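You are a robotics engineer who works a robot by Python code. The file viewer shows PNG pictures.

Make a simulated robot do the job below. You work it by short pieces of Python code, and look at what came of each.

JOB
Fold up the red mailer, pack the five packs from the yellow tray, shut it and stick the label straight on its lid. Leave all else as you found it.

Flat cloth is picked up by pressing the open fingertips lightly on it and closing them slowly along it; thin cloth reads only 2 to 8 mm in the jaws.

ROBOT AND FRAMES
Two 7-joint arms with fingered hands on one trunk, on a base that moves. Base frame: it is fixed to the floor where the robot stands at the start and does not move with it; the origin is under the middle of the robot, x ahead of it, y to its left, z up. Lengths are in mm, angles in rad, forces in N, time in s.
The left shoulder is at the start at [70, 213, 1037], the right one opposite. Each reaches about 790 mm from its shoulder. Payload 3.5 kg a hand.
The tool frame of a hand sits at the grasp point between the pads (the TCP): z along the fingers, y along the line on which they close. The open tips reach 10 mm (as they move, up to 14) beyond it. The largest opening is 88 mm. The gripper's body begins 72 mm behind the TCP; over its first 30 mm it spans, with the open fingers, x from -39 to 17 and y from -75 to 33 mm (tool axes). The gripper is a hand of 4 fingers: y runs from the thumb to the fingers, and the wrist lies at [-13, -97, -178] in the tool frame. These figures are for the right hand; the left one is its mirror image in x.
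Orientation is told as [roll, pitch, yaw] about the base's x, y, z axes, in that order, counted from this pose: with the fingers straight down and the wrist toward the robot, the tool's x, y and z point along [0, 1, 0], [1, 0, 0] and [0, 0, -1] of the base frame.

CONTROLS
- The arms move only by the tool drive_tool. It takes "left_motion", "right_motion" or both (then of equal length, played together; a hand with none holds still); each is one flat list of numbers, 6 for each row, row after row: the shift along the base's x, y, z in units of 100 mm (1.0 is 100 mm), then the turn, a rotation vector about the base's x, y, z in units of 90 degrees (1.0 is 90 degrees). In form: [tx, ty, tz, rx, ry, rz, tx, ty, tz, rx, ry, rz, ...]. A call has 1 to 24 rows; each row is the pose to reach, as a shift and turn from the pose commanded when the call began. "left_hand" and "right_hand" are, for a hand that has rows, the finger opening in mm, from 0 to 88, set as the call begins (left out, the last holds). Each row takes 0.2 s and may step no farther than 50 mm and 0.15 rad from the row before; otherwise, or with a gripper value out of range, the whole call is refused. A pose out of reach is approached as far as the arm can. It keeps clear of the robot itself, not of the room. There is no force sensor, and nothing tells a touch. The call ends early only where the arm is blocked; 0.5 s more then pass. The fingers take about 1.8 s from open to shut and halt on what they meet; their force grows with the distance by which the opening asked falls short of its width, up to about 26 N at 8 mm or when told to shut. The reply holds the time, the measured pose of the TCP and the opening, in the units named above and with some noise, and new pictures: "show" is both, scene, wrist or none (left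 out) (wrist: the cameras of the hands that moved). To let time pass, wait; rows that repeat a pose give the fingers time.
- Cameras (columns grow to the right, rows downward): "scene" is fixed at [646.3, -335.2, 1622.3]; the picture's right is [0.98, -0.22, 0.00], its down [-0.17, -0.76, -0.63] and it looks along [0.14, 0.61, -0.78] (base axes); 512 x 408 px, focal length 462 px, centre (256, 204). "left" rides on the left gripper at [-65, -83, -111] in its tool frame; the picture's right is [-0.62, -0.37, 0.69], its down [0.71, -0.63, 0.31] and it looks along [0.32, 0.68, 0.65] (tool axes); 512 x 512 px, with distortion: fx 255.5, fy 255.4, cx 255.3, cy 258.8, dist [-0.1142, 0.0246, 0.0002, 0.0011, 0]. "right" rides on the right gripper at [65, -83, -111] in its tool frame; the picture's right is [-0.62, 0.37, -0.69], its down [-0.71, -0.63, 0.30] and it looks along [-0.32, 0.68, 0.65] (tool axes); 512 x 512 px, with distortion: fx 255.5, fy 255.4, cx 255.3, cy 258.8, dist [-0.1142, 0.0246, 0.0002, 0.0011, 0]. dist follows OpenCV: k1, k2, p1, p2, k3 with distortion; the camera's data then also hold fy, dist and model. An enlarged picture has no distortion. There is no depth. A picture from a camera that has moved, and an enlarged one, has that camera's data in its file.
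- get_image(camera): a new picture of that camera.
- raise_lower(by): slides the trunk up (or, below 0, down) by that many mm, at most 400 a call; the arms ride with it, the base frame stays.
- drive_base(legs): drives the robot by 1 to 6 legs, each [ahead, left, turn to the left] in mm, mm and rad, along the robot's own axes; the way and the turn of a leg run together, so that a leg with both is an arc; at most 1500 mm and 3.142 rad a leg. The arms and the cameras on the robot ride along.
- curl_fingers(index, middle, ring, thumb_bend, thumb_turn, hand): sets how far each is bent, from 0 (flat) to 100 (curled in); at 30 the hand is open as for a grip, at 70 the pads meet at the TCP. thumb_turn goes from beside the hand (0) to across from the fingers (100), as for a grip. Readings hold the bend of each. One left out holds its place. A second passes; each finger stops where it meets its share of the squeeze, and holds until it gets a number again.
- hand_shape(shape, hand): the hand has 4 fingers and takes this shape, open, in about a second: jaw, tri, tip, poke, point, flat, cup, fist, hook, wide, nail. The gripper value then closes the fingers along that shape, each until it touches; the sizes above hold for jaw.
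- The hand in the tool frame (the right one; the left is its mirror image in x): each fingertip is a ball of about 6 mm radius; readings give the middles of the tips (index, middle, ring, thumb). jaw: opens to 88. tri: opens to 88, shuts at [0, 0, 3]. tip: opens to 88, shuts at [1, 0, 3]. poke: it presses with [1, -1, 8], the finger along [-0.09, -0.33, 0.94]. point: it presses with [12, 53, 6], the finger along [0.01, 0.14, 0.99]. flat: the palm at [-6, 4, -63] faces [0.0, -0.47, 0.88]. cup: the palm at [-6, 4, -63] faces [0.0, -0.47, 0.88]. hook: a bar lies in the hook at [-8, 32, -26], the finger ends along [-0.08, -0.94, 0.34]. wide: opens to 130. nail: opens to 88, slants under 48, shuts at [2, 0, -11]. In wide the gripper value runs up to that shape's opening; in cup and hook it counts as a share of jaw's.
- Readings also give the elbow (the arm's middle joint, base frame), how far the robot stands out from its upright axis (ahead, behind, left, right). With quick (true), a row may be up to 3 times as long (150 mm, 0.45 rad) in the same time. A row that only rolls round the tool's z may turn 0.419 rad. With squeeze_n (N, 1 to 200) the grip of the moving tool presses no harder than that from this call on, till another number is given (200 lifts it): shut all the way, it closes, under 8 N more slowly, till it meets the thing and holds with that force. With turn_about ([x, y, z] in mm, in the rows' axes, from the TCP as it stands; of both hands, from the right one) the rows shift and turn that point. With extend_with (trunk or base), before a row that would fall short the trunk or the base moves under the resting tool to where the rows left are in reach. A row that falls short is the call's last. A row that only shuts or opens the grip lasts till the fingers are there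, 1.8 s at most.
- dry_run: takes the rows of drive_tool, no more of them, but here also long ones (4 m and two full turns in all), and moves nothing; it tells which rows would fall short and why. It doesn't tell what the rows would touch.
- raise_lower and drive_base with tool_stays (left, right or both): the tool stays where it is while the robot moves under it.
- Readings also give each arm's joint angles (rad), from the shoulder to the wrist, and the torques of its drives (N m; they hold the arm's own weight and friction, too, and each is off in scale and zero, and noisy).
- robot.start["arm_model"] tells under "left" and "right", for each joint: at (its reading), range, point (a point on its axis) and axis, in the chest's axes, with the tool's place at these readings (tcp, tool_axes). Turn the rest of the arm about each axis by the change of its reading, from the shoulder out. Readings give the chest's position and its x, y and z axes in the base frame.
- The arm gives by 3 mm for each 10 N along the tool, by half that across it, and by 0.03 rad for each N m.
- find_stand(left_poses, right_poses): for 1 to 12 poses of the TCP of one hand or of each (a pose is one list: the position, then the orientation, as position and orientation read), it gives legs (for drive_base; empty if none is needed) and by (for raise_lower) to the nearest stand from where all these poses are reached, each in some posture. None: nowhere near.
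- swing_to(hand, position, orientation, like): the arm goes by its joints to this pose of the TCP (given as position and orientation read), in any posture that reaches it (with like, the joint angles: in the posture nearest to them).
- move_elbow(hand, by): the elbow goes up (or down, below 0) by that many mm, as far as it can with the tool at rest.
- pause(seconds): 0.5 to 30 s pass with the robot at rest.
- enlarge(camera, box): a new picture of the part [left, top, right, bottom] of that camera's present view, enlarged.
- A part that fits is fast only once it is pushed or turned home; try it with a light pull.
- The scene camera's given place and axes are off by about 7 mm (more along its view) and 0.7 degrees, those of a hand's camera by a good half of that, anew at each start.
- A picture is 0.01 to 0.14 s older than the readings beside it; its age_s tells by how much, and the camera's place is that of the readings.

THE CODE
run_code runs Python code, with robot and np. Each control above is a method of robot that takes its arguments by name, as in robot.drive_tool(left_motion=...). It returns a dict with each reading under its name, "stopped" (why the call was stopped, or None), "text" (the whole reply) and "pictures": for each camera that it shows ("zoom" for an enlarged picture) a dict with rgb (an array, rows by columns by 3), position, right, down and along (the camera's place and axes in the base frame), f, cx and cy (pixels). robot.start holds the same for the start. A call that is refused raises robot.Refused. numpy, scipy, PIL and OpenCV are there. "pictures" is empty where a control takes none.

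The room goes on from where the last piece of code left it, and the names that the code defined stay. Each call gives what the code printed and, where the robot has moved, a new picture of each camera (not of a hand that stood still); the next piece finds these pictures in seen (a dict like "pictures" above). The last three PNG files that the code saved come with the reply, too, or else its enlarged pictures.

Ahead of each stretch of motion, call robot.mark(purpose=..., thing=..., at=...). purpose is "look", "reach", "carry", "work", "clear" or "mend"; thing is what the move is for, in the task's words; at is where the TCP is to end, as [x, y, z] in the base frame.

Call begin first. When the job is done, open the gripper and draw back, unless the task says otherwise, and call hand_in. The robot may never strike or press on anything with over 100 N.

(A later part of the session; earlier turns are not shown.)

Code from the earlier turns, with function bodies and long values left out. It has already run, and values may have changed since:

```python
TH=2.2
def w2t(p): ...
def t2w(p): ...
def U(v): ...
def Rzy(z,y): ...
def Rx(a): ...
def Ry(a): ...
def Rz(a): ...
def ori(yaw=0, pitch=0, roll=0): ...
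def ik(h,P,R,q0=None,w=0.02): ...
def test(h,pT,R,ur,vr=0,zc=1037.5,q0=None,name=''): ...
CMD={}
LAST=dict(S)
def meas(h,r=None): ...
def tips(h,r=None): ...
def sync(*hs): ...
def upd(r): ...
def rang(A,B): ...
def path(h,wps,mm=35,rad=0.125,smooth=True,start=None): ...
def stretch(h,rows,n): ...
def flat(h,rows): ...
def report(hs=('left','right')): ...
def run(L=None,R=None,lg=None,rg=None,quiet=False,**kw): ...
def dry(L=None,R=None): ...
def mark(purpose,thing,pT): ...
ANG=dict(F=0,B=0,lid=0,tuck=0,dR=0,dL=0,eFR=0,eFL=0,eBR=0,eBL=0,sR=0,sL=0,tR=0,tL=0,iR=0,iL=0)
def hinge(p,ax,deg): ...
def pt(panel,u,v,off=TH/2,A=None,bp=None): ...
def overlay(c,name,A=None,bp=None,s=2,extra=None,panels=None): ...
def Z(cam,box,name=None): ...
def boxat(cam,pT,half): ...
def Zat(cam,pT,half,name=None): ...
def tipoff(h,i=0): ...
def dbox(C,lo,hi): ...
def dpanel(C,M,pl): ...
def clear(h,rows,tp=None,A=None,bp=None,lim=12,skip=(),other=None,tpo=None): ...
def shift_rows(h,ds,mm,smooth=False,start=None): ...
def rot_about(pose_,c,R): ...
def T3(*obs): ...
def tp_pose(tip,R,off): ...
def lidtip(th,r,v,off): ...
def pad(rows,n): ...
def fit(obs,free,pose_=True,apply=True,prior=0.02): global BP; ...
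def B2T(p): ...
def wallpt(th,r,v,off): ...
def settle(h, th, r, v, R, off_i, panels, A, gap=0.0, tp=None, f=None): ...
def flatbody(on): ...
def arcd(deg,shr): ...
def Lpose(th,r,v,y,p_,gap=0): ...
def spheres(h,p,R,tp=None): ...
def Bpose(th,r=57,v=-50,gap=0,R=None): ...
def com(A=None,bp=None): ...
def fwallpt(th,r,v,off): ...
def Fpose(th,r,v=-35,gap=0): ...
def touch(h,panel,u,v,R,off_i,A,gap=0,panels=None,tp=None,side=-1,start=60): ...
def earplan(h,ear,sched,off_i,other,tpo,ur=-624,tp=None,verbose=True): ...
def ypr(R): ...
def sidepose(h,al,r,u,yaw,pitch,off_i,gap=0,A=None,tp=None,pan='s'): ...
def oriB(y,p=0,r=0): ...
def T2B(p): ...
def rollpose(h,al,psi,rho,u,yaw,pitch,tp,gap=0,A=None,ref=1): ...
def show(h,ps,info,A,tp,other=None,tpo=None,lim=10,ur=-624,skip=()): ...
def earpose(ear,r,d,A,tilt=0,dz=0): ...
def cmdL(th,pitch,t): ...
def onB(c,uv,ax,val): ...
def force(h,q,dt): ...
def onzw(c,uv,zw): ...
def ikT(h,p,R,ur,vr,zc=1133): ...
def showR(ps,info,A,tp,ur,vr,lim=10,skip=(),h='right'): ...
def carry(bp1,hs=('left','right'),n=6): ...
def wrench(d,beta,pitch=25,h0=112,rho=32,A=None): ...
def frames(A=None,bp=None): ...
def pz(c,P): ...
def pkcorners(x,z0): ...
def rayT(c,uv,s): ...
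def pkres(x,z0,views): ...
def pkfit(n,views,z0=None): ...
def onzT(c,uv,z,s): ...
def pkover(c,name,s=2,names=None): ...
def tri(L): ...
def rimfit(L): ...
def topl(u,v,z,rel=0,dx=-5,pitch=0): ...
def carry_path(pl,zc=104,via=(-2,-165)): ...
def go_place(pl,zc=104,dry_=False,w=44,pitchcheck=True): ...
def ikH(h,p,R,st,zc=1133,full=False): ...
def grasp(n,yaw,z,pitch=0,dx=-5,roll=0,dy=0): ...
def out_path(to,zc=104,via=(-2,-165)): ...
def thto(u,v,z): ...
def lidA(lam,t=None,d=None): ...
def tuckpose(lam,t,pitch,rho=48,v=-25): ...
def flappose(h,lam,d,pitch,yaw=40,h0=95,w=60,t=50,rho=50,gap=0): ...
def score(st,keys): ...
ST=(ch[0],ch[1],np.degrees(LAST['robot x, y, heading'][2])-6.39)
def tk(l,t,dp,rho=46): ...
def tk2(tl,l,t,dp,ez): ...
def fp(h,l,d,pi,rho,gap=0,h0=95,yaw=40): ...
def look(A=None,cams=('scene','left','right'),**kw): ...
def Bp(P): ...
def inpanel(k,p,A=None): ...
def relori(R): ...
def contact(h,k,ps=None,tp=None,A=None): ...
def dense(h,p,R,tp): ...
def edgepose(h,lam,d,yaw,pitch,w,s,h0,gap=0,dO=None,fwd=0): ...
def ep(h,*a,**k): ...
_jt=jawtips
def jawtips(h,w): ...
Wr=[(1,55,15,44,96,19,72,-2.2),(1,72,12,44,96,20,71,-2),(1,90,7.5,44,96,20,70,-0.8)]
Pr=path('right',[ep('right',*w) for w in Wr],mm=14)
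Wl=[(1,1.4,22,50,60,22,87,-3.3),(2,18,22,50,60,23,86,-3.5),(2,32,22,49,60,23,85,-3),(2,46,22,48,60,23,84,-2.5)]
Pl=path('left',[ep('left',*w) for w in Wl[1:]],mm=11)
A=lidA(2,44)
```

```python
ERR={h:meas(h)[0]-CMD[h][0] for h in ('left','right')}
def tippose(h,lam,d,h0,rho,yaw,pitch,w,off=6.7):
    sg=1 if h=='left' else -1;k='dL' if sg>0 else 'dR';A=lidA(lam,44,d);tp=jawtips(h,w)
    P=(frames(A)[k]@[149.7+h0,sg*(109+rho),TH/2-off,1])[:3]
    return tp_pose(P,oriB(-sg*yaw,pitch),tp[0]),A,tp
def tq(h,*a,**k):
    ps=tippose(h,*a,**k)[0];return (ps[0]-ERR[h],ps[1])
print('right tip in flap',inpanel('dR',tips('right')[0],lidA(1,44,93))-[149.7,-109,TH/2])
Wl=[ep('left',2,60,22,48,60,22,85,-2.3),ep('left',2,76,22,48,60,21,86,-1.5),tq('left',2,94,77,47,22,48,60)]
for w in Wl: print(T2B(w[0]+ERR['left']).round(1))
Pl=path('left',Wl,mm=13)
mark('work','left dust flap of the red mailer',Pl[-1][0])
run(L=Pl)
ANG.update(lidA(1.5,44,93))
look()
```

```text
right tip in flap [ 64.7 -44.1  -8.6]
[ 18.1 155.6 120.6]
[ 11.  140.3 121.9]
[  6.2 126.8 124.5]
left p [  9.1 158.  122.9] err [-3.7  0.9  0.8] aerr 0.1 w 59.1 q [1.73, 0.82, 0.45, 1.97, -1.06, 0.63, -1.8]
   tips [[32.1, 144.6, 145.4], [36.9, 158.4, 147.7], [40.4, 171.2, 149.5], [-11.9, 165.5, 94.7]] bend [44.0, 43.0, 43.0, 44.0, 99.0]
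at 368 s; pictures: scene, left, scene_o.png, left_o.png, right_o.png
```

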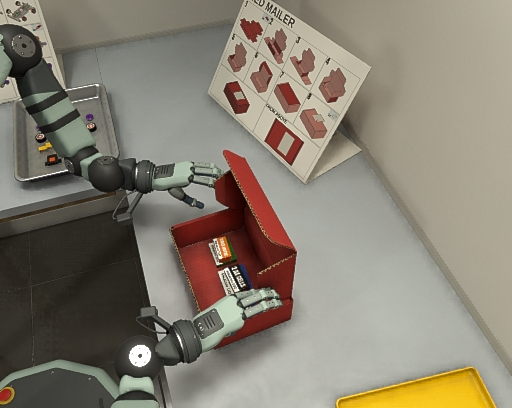

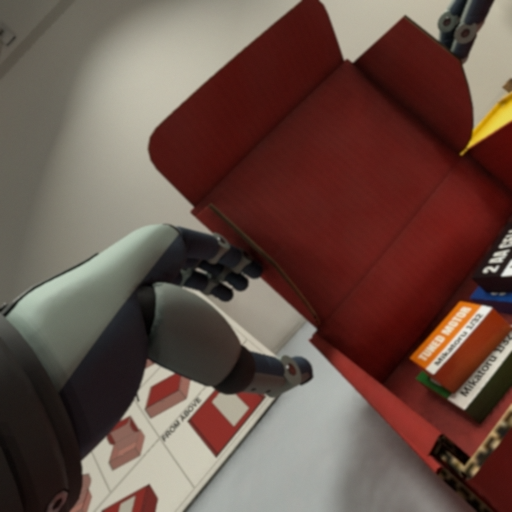

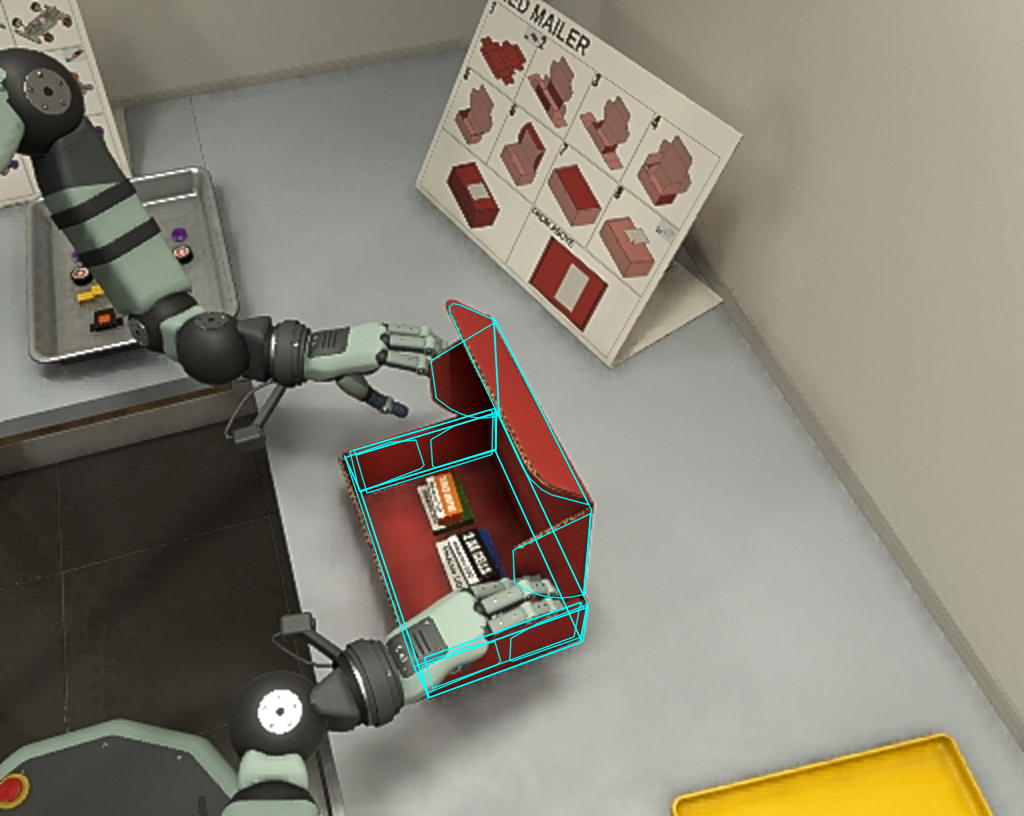

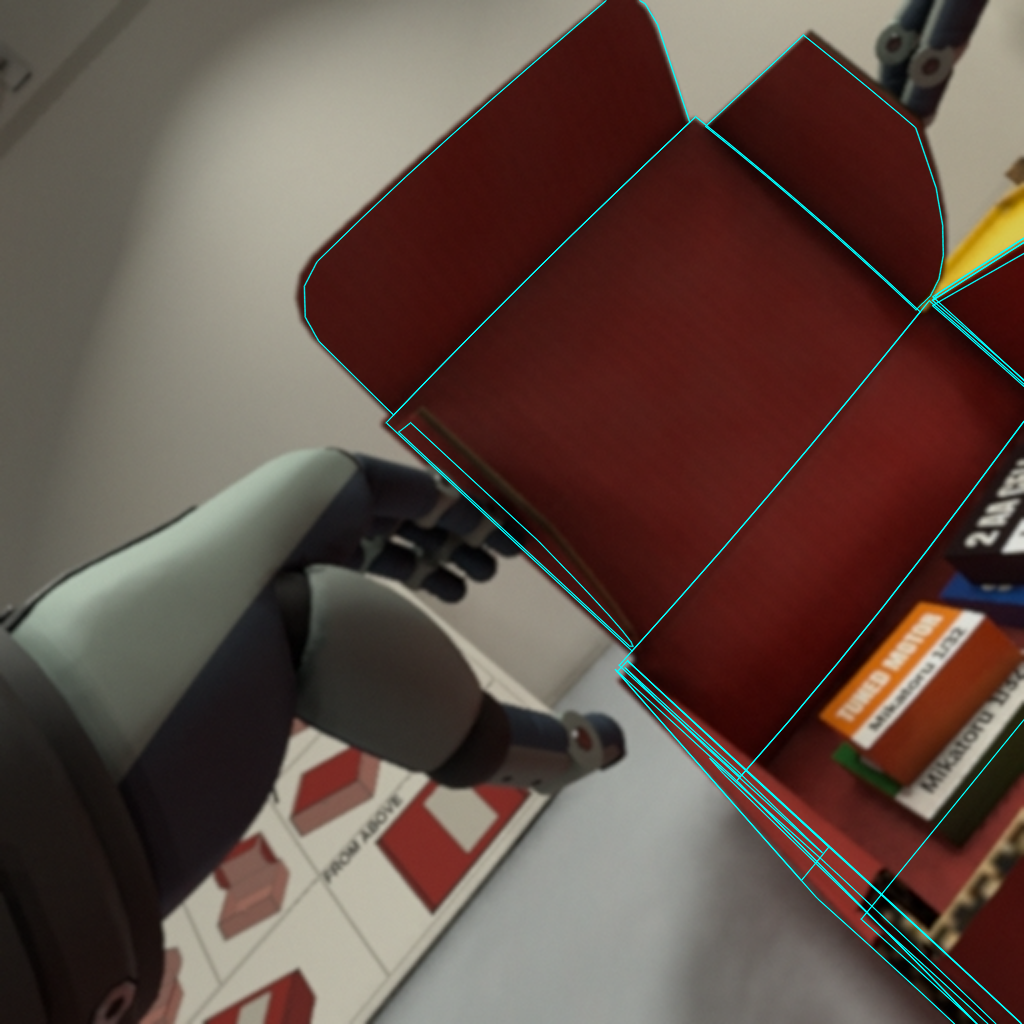

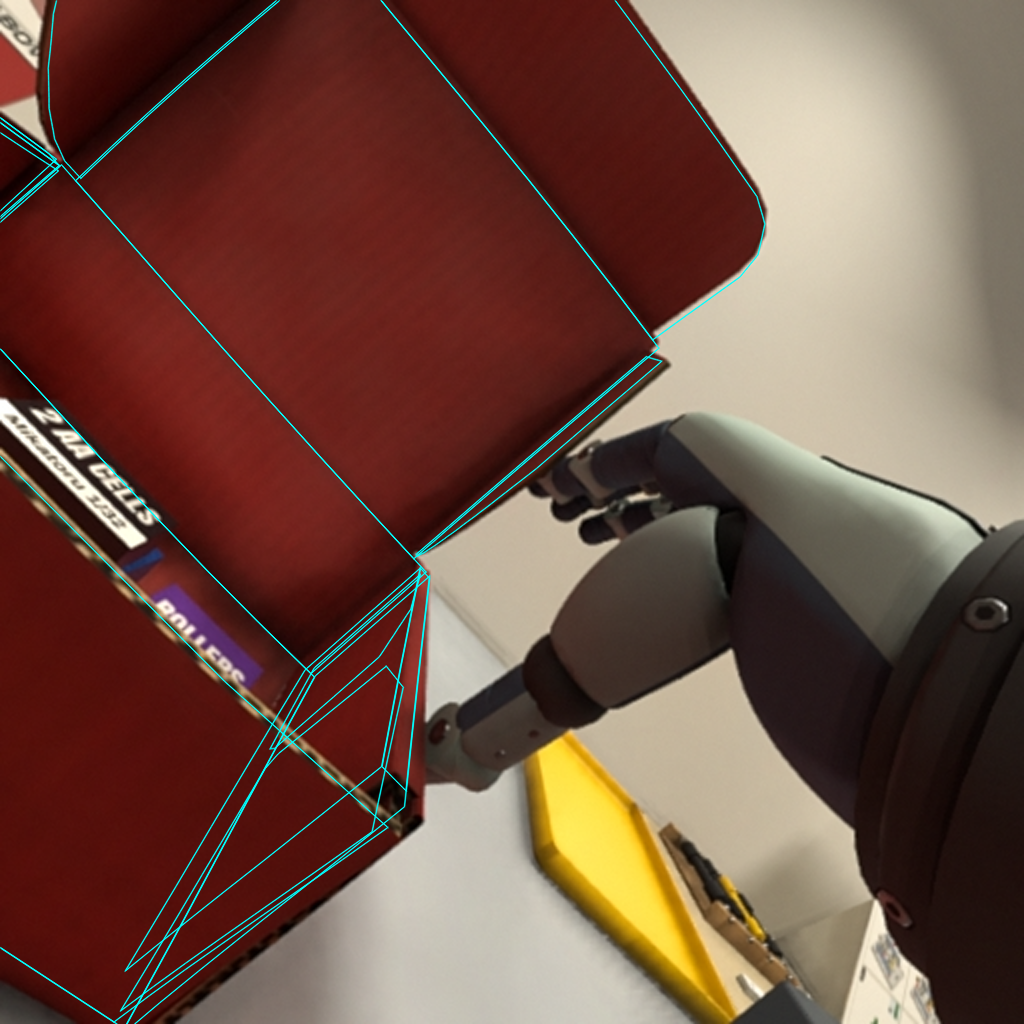

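```python
report()
obs=[(c_left,('lid',298.7,109.8),(383,424)),(c_left,('dL',270,173),(424,409)),(c_left,('dL',214.5,173),(549,524)),(c_left,('dR',270,-173),(809,32)),(c_left,('dR',214.5,-173),(922,126)),(c_left,('dR',291.5,-109),(709,124)),(c_left,('dR',152,-109),(921,308)),
(c_right,('dR',270,-173),(668,363)),(c_right,('dR',152,-109),(417,555)),(c_right,('dL',152,109),(70,173)),
(c_scene,('sR',-77.7,-120.7),(426,697)),(c_scene,('sL',-77.7,194),(341,456)),(c_scene,('lid',298.7,-109.8),(591,508)),(c_scene,('dR',270,-173),(516,549)),(c_scene,('dL',270,173),(429,361))]
fit(obs,['lid','dL','dR'])
for h,k,sg in (('left','dL',1),('right','dR',-1)):
    print(h,Bp(tips(h)).round(1).tolist(),np.round(relori(meas(h)[1]),1),'tip in flap',[(inpanel(k,t)-[149.7,sg*109,TH/2]).round(1).tolist() for t in tips(h)[:2]])
print(LAST['right_fingertips'])
look()
```

```text
left p [  9.1 158.  122.9] err [-3.7  0.9  0.8] aerr 0.1 w 59.1 q [1.73, 0.82, 0.45, 1.97, -1.06, 0.63, -1.8]
   tips [[32.1, 144.6, 145.4], [36.9, 158.4, 147.7], [40.4, 171.2, 149.5], [-11.9, 165.5, 94.7]] bend [44.0, 43.0, 43.0, 44.0, 99.0]
right p [ 10.  -93.6 101.3] err [1.3 1.6 6. ] aerr 0.3 w 94.0 q [1.61, 0.42, 0.6, 1.9, -1.09, 1.15, -1.81]
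   tips [[46.8, -81.7, 136.0], [52.4, -95.3, 136.2], [51.0, -109.9, 140.8], [-29.0, -100.2, 64.0]] bend [27.0, 27.0, 27.0, 19.0, 97.0]
   lid 298.7 109.8 1.3;   dL 270 173 2.6;   dL 214.5 173 0.9;   dR 270 -173 2.3;   dR 214.5 -173 2.8;   dR 291.5 -109 2.5;   dR 152 -109 1.2;   dR 270 -173 0.3;   dR 152 -109 1.1;   dL 152 109 1.1;   sR -77.7 -120.7 3.1;   sL -77.7 194 3.6;   lid 298.7 -109.8 0.4;   dR 270 -173 2.7;   dL 270 173 2.9;
pose [ 5.3 30.4  3.1] {'lid': 1.9, 'dL': 96.9, 'dR': 91.9}
left [[33.0, 112.6, 145.4], [38.5, 126.1, 147.7], [42.6, 138.7, 149.5], [-9.9, 135.8, 94.7]] [-22.9  47.9] tip in flap [[71.5, 44.1, -8.9], [73.8, 37.0, -21.7]]
right [[35.4, -114.2, 136.0], [40.3, -128.0, 136.2], [38.1, -142.6, 140.8], [-41.3, -128.6, 64.0]] [ 6.7 43.9] tip in flap [[62.1, -42.3, -6.6], [62.2, -37.0, -20.3]]
[[5.3, 51.7, 1.5], [-9.0, 54.1, 3.6], [-23.2, 54.4, -2.4], [0.3, -54.4, -0.6]]
at 368 s; pictures: scene_o.png, left_o.png, right_o.png
```

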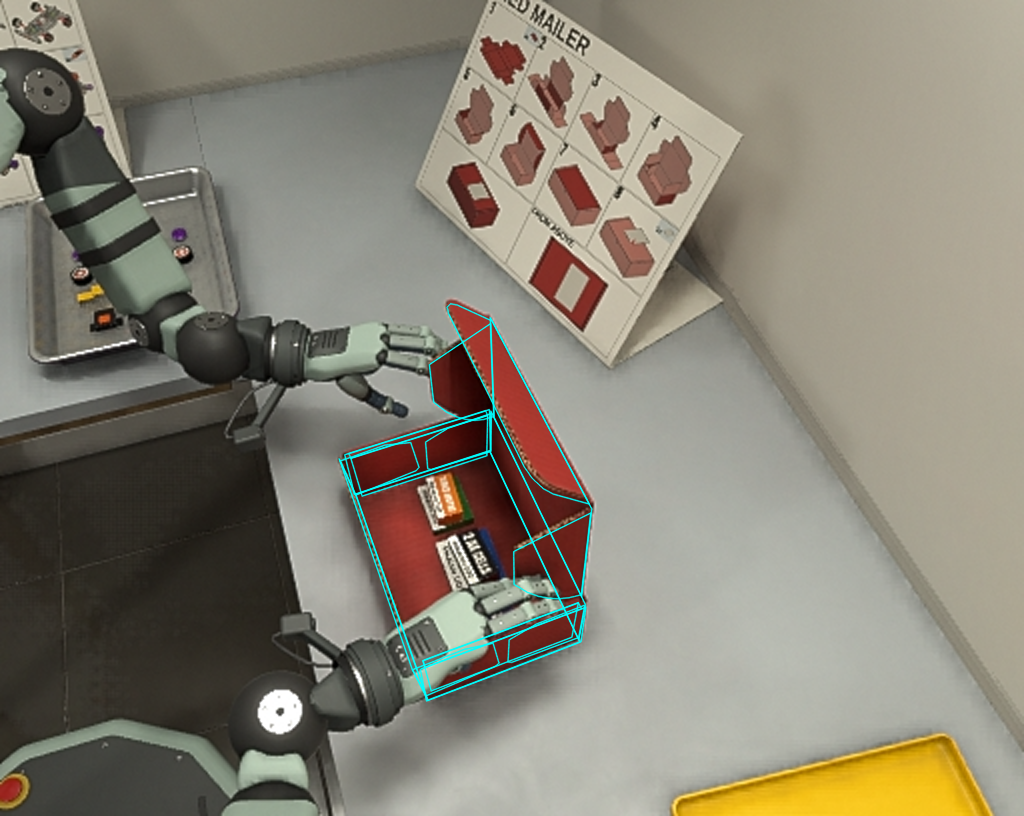

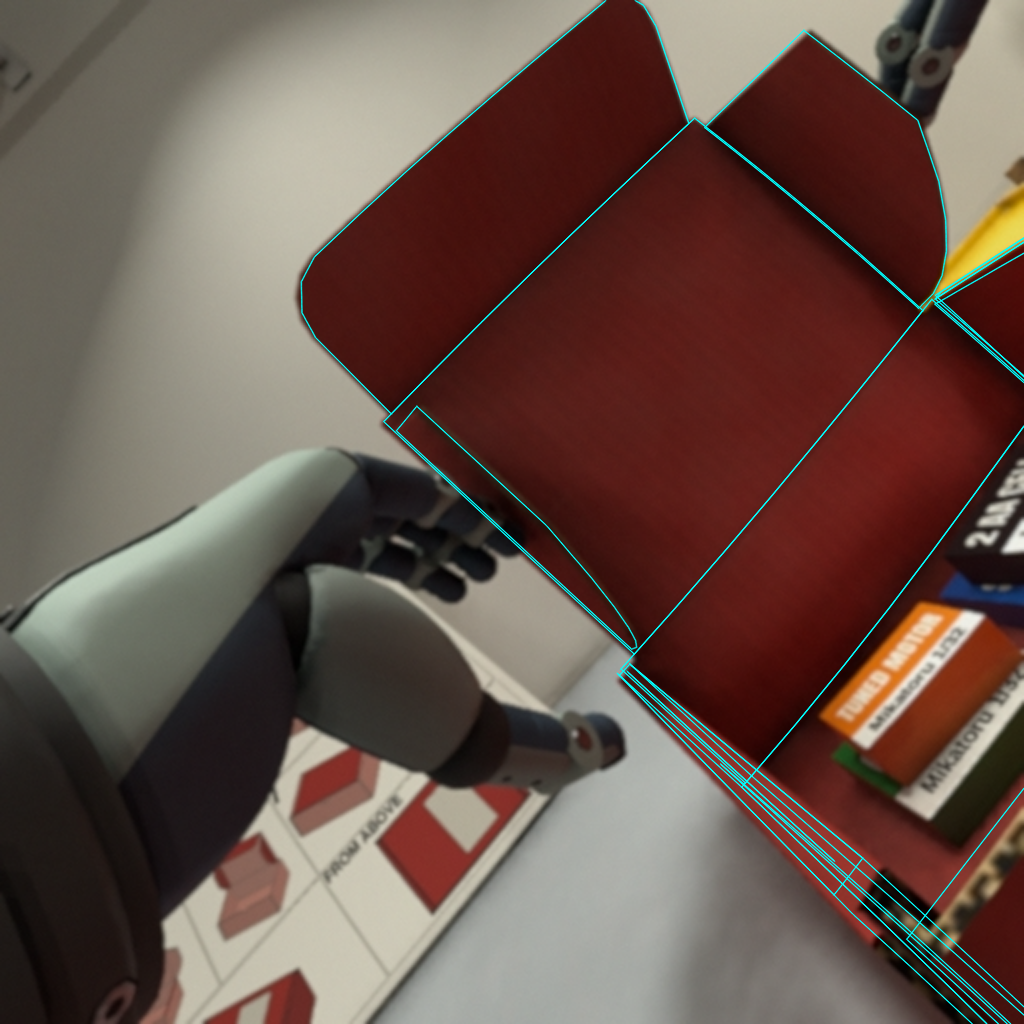

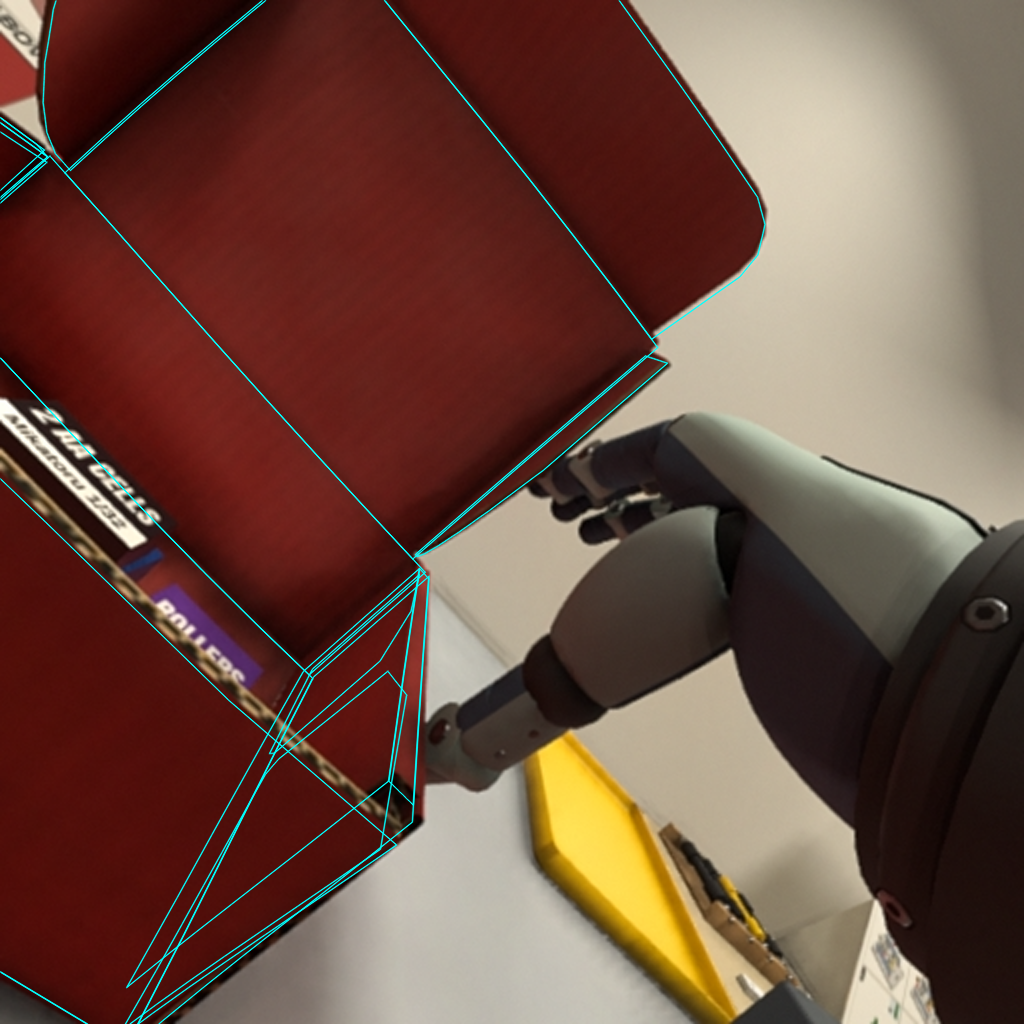

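```python
ERR={h:meas(h)[0]-CMD[h][0] for h in ('left','right')}
HG=T2B(pt('lid',149.7,0,0));print('hinge',HG)
T0={h:T2B(tips(h)[0]) for h in ('left','right')};TP0={h:np.array(LAST[h+'_fingertips'],float) for h in T0}
def arc(h,dl,yaw,pitch,dv=0):
    a=np.radians(dl);r=T0[h]-HG;P=np.array([HG[0]+r[0]*np.cos(a)-r[2]*np.sin(a),T0[h][1]+dv,HG[2]+r[0]*np.sin(a)+r[2]*np.cos(a)])
    ps=tp_pose(B2T(P),oriB(yaw,pitch),TP0[h][0]);return (ps[0]-ERR[h],ps[1])
SR=[(8,11,42.5,0.5),(16,15,41,1),(30,20,38,1),(44,24,35,1)];SL=[(8,-23,46.5,0),(16,-24,45,0),(30,-26,42,0),(44,-28,39,0)]
for h,S in (('right',SR),('left',SL)):
    for s in S:
        ps=arc(h,*s);ps=(ps[0]+ERR[h],ps[1]);T_=TP0[h]@ps[1].T+ps[0]
        print(s,ikH(h,*ps,ST,1130),'idx',T2B(T_[0]).round(0),'th',T2B(T_[3]).round(0),end=' ');clear(h,[ps],TP0[h],lidA(s[0],44,94),lim=14)
Pr=path('right',[arc('right',*s) for s in SR[:2]],mm=8);Pl=path('left',[arc('left',*s) for s in SL[:2]],mm=8)
mark('work','lid of the red mailer',Pr[-1][0])
run(L=Pl,R=Pr)
look(lidA(16.5,44,94))
```

```text
hinge [78.4  0.  74.3]
(8, 11, 42.5, 0.5) 0/0.28 idx [  27. -114.  129.] th [ -50. -134.   59.] right 1 rows; near: {'dR': (0.6, 'i1', 0), 'eFR': (8.2, 't0.8', 0), 'sR': (4.8, 't0.8', 0), 'tR': (5.2, 't0.8', 0), 'iR': (11.2, 't0.8', 0)}
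(16, 15, 41, 1) 0/0.38 idx [  20. -113.  122.] th [ -57. -139.   54.] right 1 rows; near: {'dR': (0.1, 'i1', 0), 'eFR': (13.8, 't0.8', 0), 'sR': (10.4, 't0.8', 0), 'tR': (10.8, 't0.6', 0)}
(30, 20, 38, 1) 0/0.36 idx [  10. -113.  106.] th [ -68. -147.   43.] right 1 rows; near: {'dR': (0.1, 'i1', 0)}
(44, 24, 35, 1) 0/0.45 idx [   5. -113.   89.] th [ -74. -154.   30.] right 1 rows; near: {'dR': (0.1, 'i1', 0), 'sR': (7.6, 'm1', 0), 'tR': (7.2, 'i1', 0), 'iR': (7.2, 'i1', 0)}
(8, -23, 46.5, 0) 0/0.36 idx [ 24. 113. 138.] th [-20. 136.  89.] left 1 rows; near: {'dL': (-0.4, 'i1', 0)}
(16, -24, 45, 0) 0/0.34 idx [ 15. 113. 130.] th [-30. 138.  82.] left 1 rows; near: {'dL': (-0.4, 'i1', 0), 'sL': (11.5, 't1', 0), 'tL': (11.5, 't1', 0)}
(30, -26, 42, 0) 0/0.39 idx [  3. 113. 113.] th [-42. 140.  68.] left 1 rows; near: {'dL': (-0.4, 'i1', 0), 'sL': (12.5, 't1', 0), 'tL': (13.7, 't1', 0)}
(44, -28, 39, 0) 0/0.36 idx [ -4. 113.  94.] th [-51. 143.  51.] left 1 rows; near: {'dL': (-0.4, 'i1', 0), 'tL': (12.4, 'i1', 0), 'iL': (12.4, 'i1', 0)}
left p [ -8.6 157.5 108.3] err [-2.8  0.6  0.1] aerr 0.3 w 60.0 q [1.73, 0.84, 0.42, 2.02, -1.05, 0.62, -1.82]
   tips [[15.6, 141.7, 132.0], [20.3, 157.1, 131.8], [24.1, 169.8, 133.6], [-30.7, 165.8, 81.1]] bend [41.0, 43.0, 43.0, 44.0, 99.0]
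right p [ -4.9 -96.6  86.2] err [1.3 4.  3.1] aerr 0.5 w 85.9 q [1.64, 0.51, 0.56, 1.95, -0.97, 0.96, -1.72]
   tips [[27.7, -81.6, 116.3], [33.1, -93.8, 116.8], [39.6, -106.6, 123.9], [-29.5, -103.4, 60.2]] bend [34.0, 32.0, 27.0, 35.0, 98.0]
at 369 s; pictures: scene, right, left, scene_o.png, left_o.png, right_o.png
```

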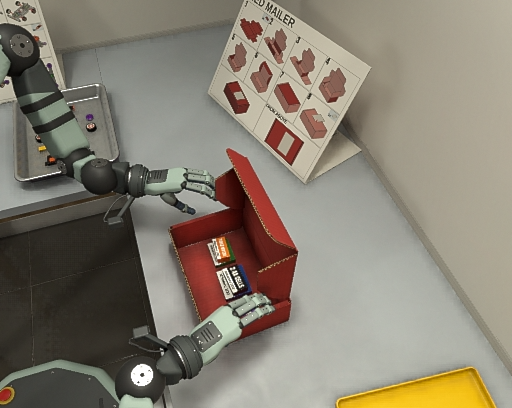

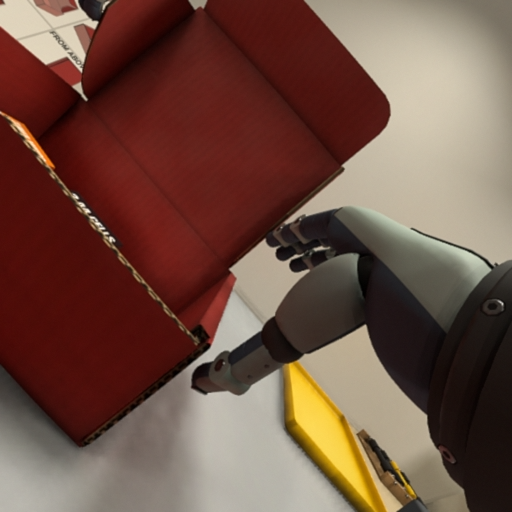

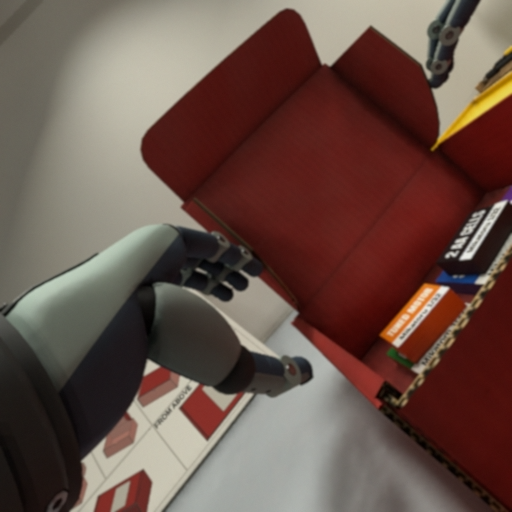

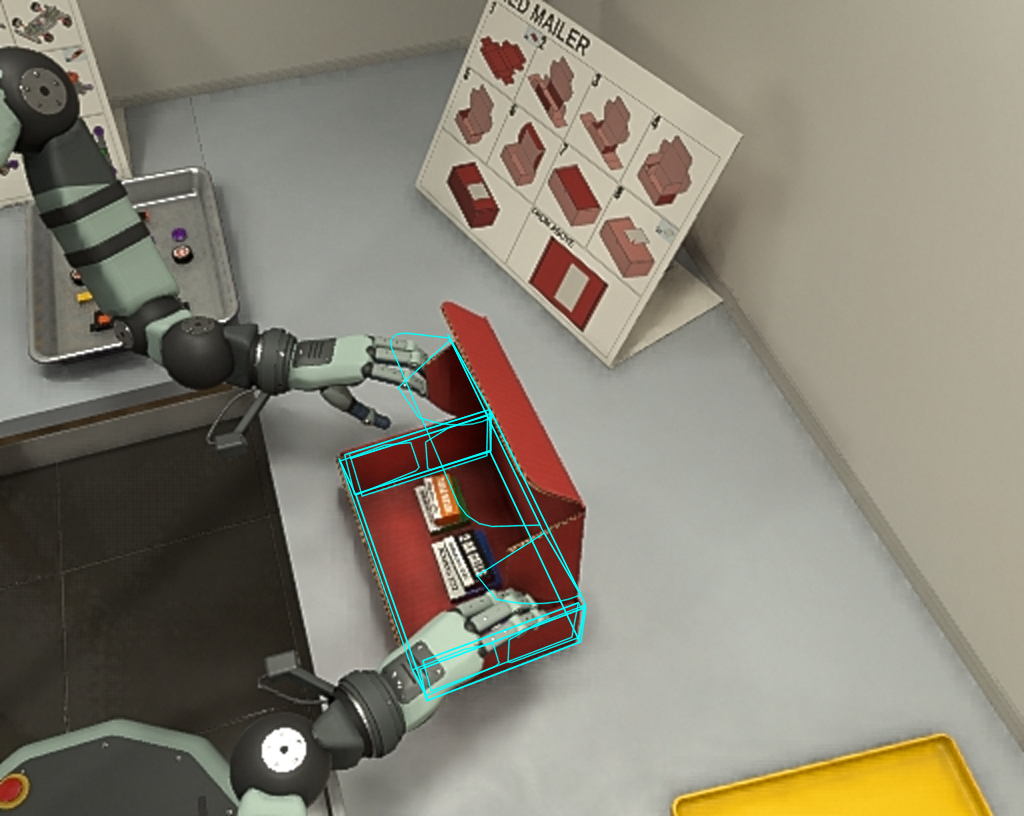

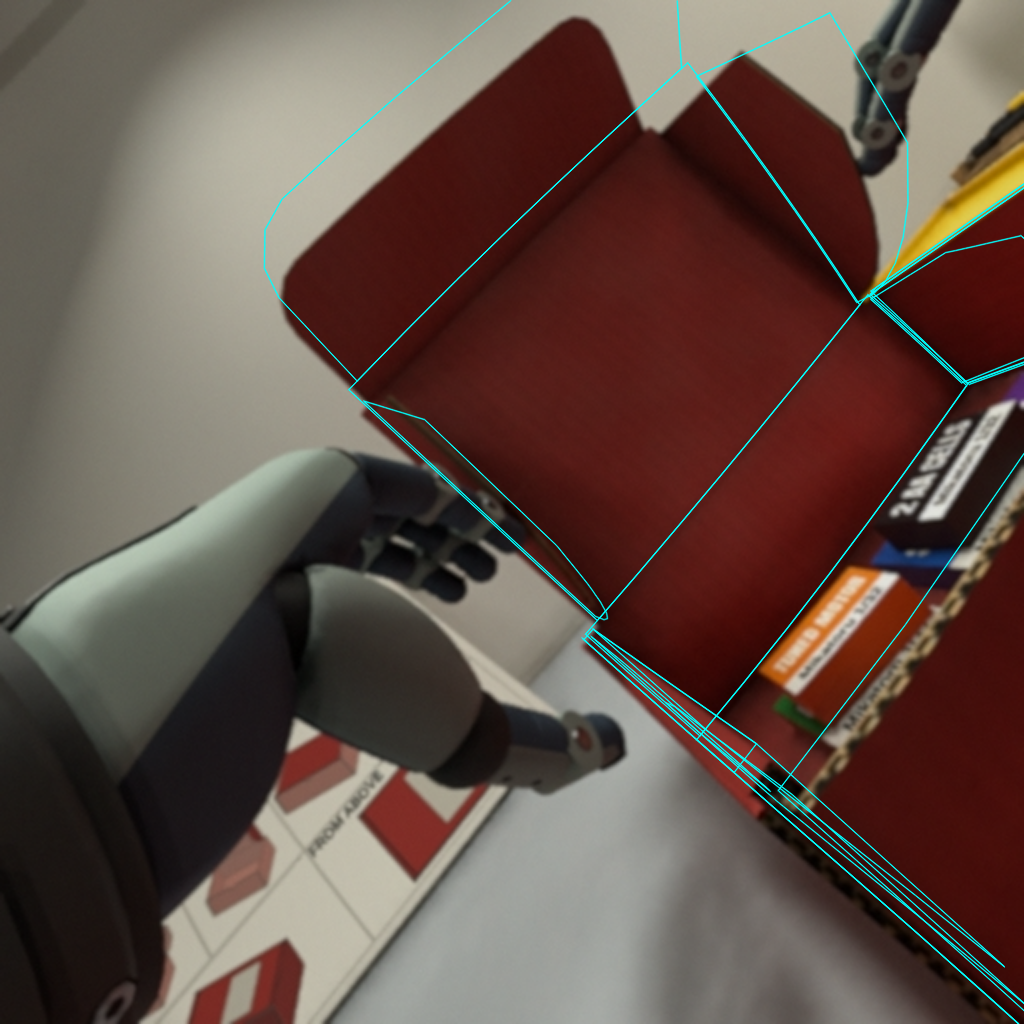

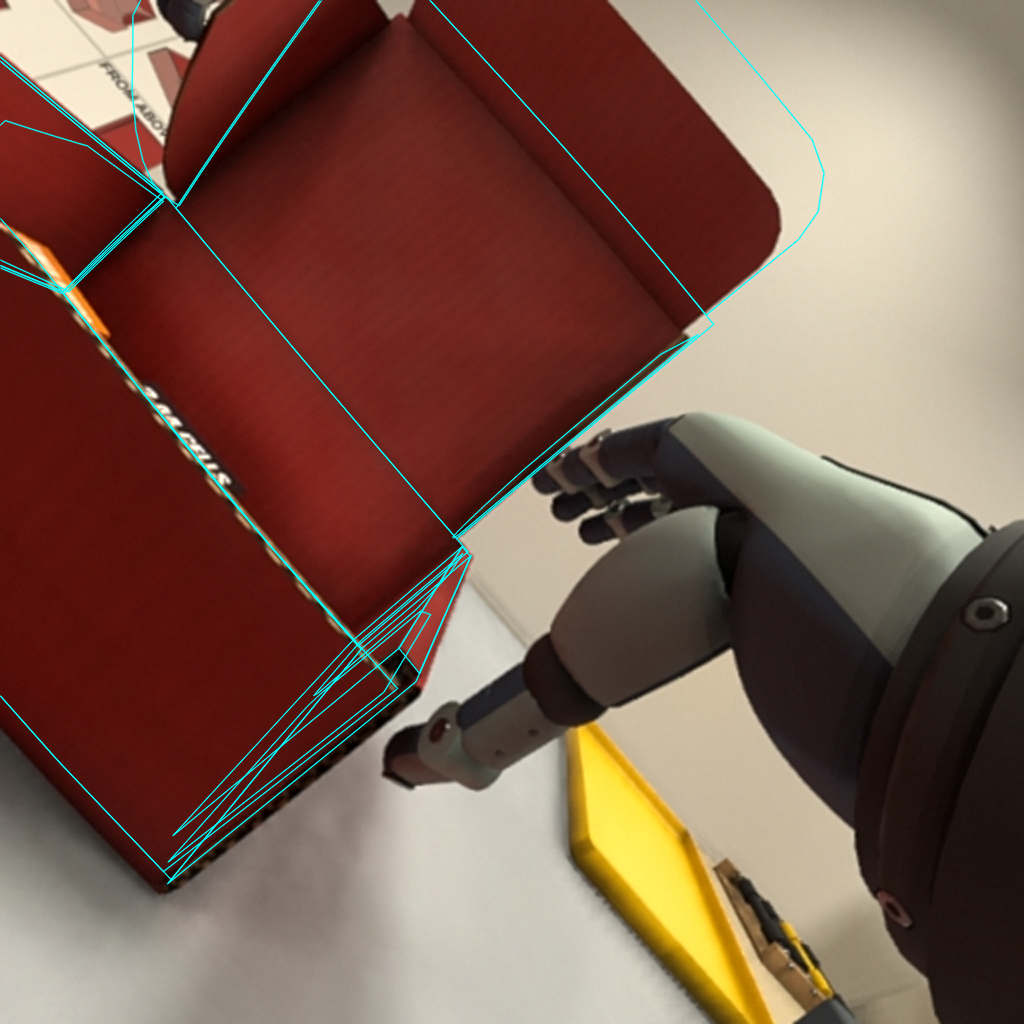

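```python
r=robot.get_image(camera='scene');print(r.keys())
look(lidA(1,44,92))
print(LAST['right_fingertips'],LAST['left_fingertips'])
```

```text
dict_keys(['stopped', 'text', 'taken', 'pictures'])
[[4.3, 46.6, 1.0], [-9.0, 48.0, 1.5], [-23.2, 54.4, -2.4], [1.0, -36.3, 2.6]] [[-6.3, 36.7, 3.3], [9.8, 35.9, 2.7], [23.0, 36.5, 0.7], [0.0, -35.9, 2.4]]
at 369 s; pictures: scene_o.png, left_o.png, right_o.png
```

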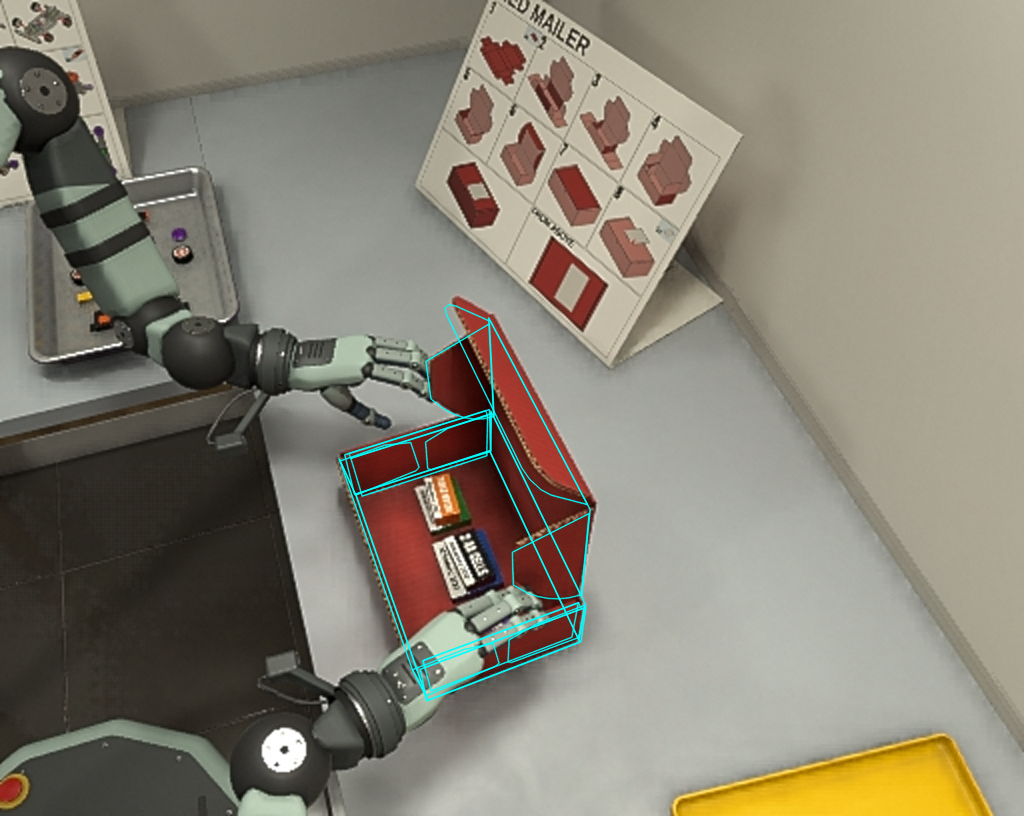

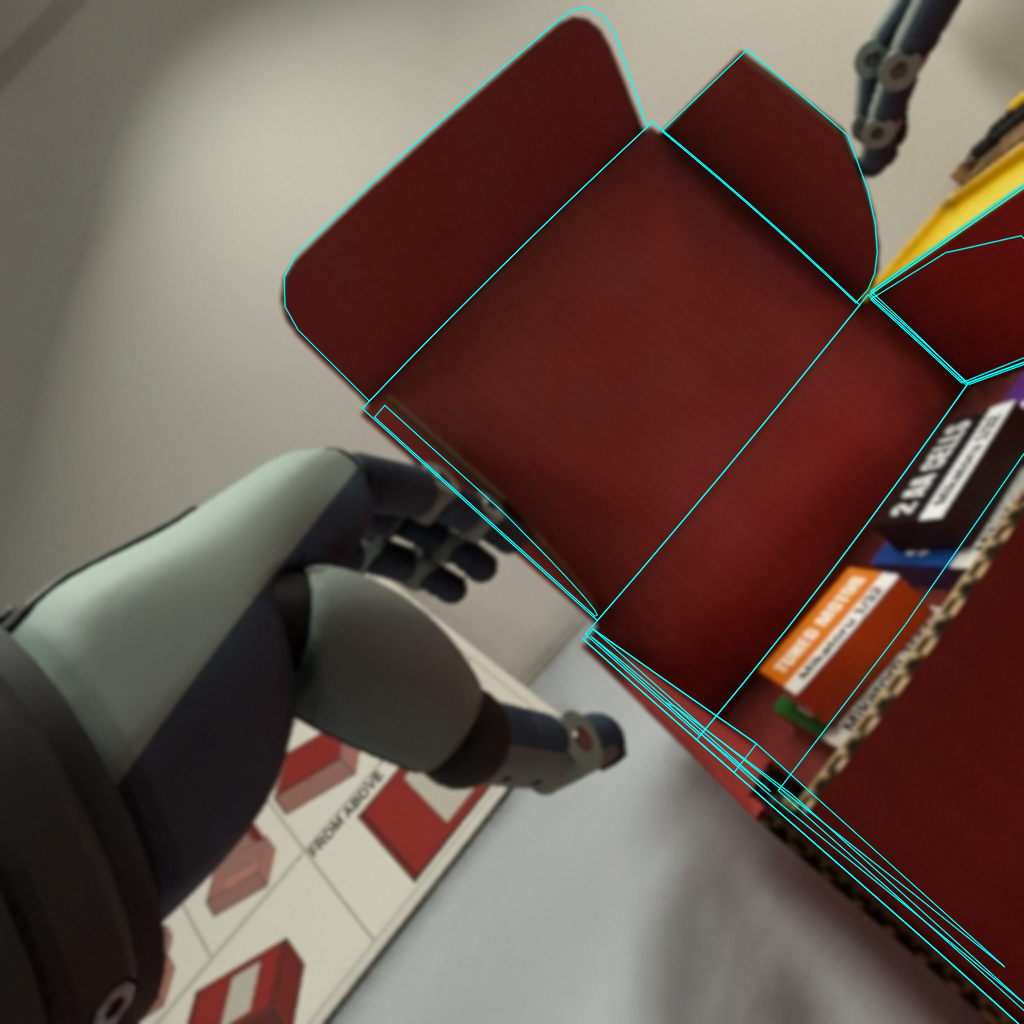

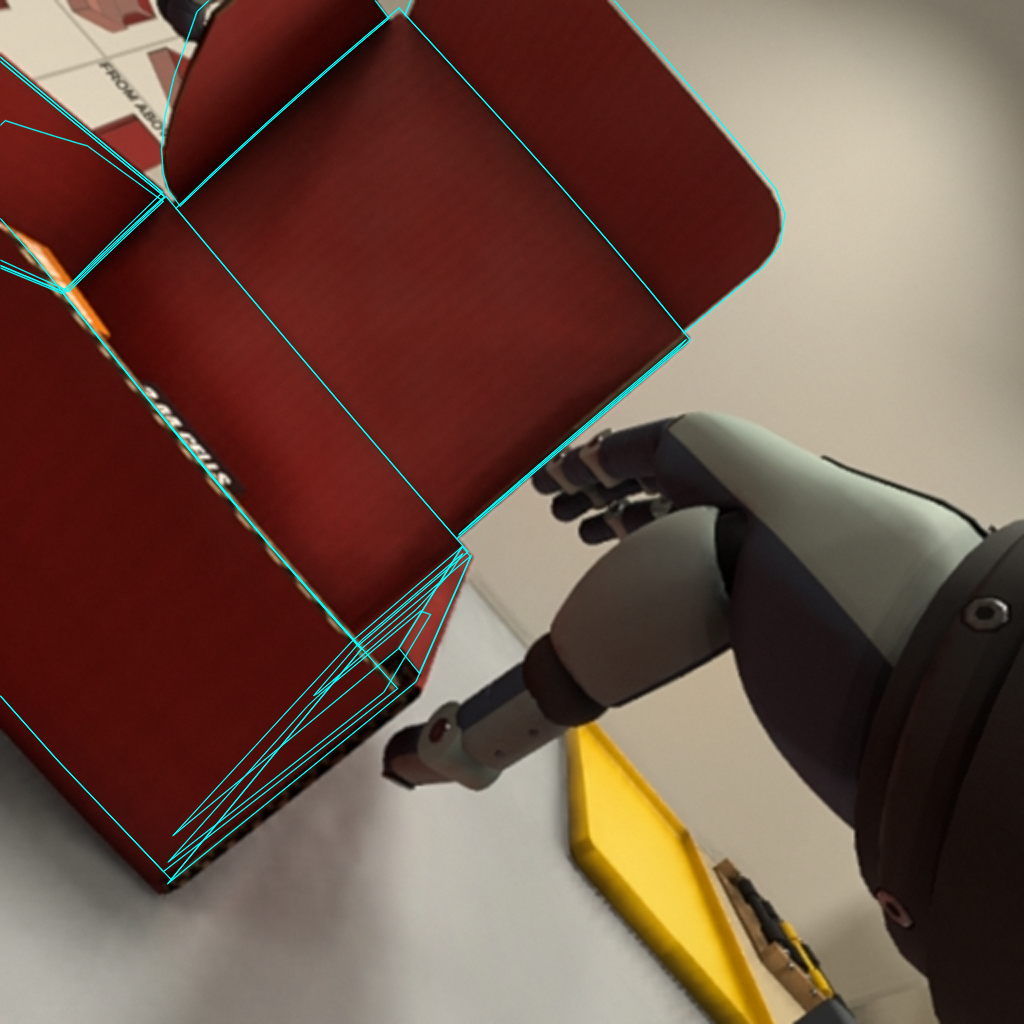

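```python
obs=[(c_left,('lid',298.7,109.8),(361,412)),(c_left,('dL',270,173),(390,398)),(c_left,('dR',270,-173),(743,53)),(c_left,('dR',214.5,-173),(842,131)),(c_left,('dR',291.5,-109),(661,134)),(c_left,('dR',152,-109),(858,302)),(c_left,('dL',152,109),(597,618)),
(c_right,('dR',152,-109),(458,535)),(c_right,('dL',152,109),(177,204)),(c_right,('dL',291.5,109),(390,17)),(c_right,('sR',-77.7,-120.7),(163,893)),
(c_scene,('sR',-77.7,-120.7),(424,697)),(c_scene,('sL',-77.7,194),(339,456)),(c_scene,('lid',298.7,-109.8),(595,504)),(c_scene,('dR',270,-173),(517,545))]
fit(obs,['lid','dL','dR'])
ERR={h:meas(h)[0]-CMD[h][0] for h in ('left','right')};print(ERR)
def clamp(h,lam,yaw,pitch,v,h0=90,rho=-8,dz=0,w=60):
    sg=1 if h=='left' else -1;a=np.radians(lam);tp=jawtips(h,w)
    P=np.array([HG[0]-h0*np.sin(a)-rho*np.cos(a),sg*v,HG[2]+h0*np.cos(a)-rho*np.sin(a)+dz])
    return tp_pose(B2T(P),oriB(-sg*yaw,pitch),tp[0])
for h in ('left','right'):
    print(h,'now tip',T2B(tips(h)[0]).round(1))
    for w in [(0,10,47,140,72,22),(0,5,50,140,90,-16),(0,2,50,116.7),(15,2,45,116.7),(35,3,38,116.7),(55,5,32,116.7)]:
        ps=clamp(h,*w);tp=jawtips(h,60);T_=tp@ps[1].T+ps[0]
        print(w,ikH(h,*ps,ST,1130),'idx',T2B(T_[0]).round(0),'th',T2B(T_[3]).round(0),end=' ');clear(h,[ps],tp,lidA(w[0],44,93 if w[3]<120 else 66),lim=25,skip=('eFL','eFR','eBL','eBR','iL','iR'))
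C,rr,N=spheres('right',np.zeros(3),np.eye(3),jawtips('right',60))
print([(n,c.round(0).tolist(),float(r_)) for c,r_,n in zip(C,rr,N) if n[0] not in 'imr'])
```

```text
lid 298.7 109.8 0.6;   dL 270 173 1.5;   dR 270 -173 2.1;   dR 214.5 -173 0.9;   dR 291.5 -109 2.0;   dR 152 -109 0.5;   dL 152 109 1.1;   dR 152 -109 1.2;   dL 152 109 1.5;   dL 291.5 109 1.8;   sR -77.7 -120.7 0.7;   sR -77.7 -120.7 3.7;   sL -77.7 194 2.1;   lid 298.7 -109.8 2.1;   dR 270 -173 3.0;
pose [ 2.6 30.7  3.4] {'lid': 0.2, 'dL': 95.6, 'dR': 92.2}
{'left': array([-2.8,  0.6,  0.1]), 'right': array([1.3, 4. , 3.1])}
left now tip [ 19.6 110.  132. ]
(0, 10, 47, 140, 72, 22) 0/0.16 idx [ 56. 140. 146.] th [  8. 154.  94.] left 1 rows; near: {'dL': (-0.5, 'i0.33', 0)}
(0, 5, 50, 140, 90, -16) 0/0.48 idx [ 94. 140. 164.] th [ 48. 149. 109.] left 1 rows; near: {'lid': (22.1, 'i0.8', 0), 'dL': (1.8, 'k1', 0)}
(0, 2, 50, 116.7) 0/0.60 idx [ 86. 117. 164.] th [ 39. 123. 109.] left 1 rows; near: {'lid': (-1.1, 'i0.8', 0), 'dL': (-1.7, 'k1', 0)}
(15, 2, 45, 116.7) 0/0.48 idx [ 63. 117. 163.] th [ 11. 124. 113.] left 1 rows; near: {'lid': (-2.1, 'i0.8', 0), 'tuck': (22.2, 'k1', 0), 'dL': (-2.2, 'i0.33', 0)}
(35, 3, 38, 116.7) 0/0.36 idx [ 33. 117. 153.] th [-24. 125. 109.] left 1 rows; near: {'lid': (-3.1, 'i0.33', 0), 'tuck': (0.3, 'k1', 0), 'dL': (-2.7, 'i0.33', 0)}
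(55, 5, 32, 116.7) 0/0.30 idx [  9. 117. 132.] th [-52. 127.  95.] left 1 rows; near: {'lid': (3.5, 'i1', 0), 'tuck': (1.3, 'tbase', 0), 'dL': (4.0, 'i1', 0), 'sL': (14.3, 't1', 0), 'tL': (14.3, 't1', 0)}
right now tip [  18.3 -113.6  116.3]
(0, 10, 47, 140, 72, 22) 0/0.35 idx [  56. -140.  146.] th [   8. -154.   94.] right 1 rows; near: {'dR': (-0.5, 'i0.33', 0)}
(0, 5, 50, 140, 90, -16) 0/0.37 idx [  94. -140.  164.] th [  48. -149.  109.] right 1 rows; near: {'lid': (22.1, 'i0.8', 0), 'dR': (1.8, 'k1', 0)}
(0, 2, 50, 116.7) 0/0.36 idx [  86. -117.  164.] th [  39. -123.  109.] right 1 rows; near: {'lid': (-1.1, 'i0.8', 0), 'dR': (-1.7, 'k1', 0)}
(15, 2, 45, 116.7) 0/0.42 idx [  63. -117.  163.] th [  11. -124.  113.] right 1 rows; near: {'lid': (-2.1, 'i0.8', 0), 'tuck': (22.2, 'k1', 0), 'dR': (-2.2, 'i0.33', 0)}
(35, 3, 38, 116.7) 0/0.42 idx [  33. -117.  153.] th [ -24. -125.  109.] right 1 rows; near: {'lid': (-3.1, 'i0.33', 0), 'tuck': (0.3, 'k1', 0), 'dR': (-2.7, 'i0.33', 0)}
(55, 5, 32, 116.7) 0/0.44 idx [   9. -117.  132.] th [ -52. -127.   95.] right 1 rows; near: {'lid': (3.5, 'i1', 0), 'tuck': (1.3, 'tbase', 0), 'dR': (4.0, 'i1', 0), 'sR': (14.3, 't1', 0), 'tR': (14.3, 't1', 0)}
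[('k1', [9.0, 24.0, -64.0], 9.0), ('k2', [-9.0, 26.0, -64.0], 9.0), ('k3', [-27.0, 22.0, -66.0], 9.0), ('palm', [-9.0, 5.0, -80.0], 22.0), ('back', [-10.0, -20.0, -100.0], 26.0), ('tbase', [5.0, -38.0, -65.0], 18.0), ('fl1', [-13.0, -50.0, -118.0], 36.0), ('fl2', [-13.0, -72.0, -147.0], 38.0), ('wrist', [-13.0, -97.0, -178.0], 44.0), ('cam', [69.0, -93.0, -121.0], 22.0), ('brk', [35.0, -72.0, -122.0], 10.0), ('t0.33', [3.0, -38.0, -43.0], 11.5), ('t0.6', [2.0, -37.0, -25.0], 8.0), ('t0.8', [1.0, -37.0, -12.0], 7.5), ('t1', [0.0, -36.0, 2.0], 6.0)]
at 369 s; pictures: none, as the robot has not moved
```

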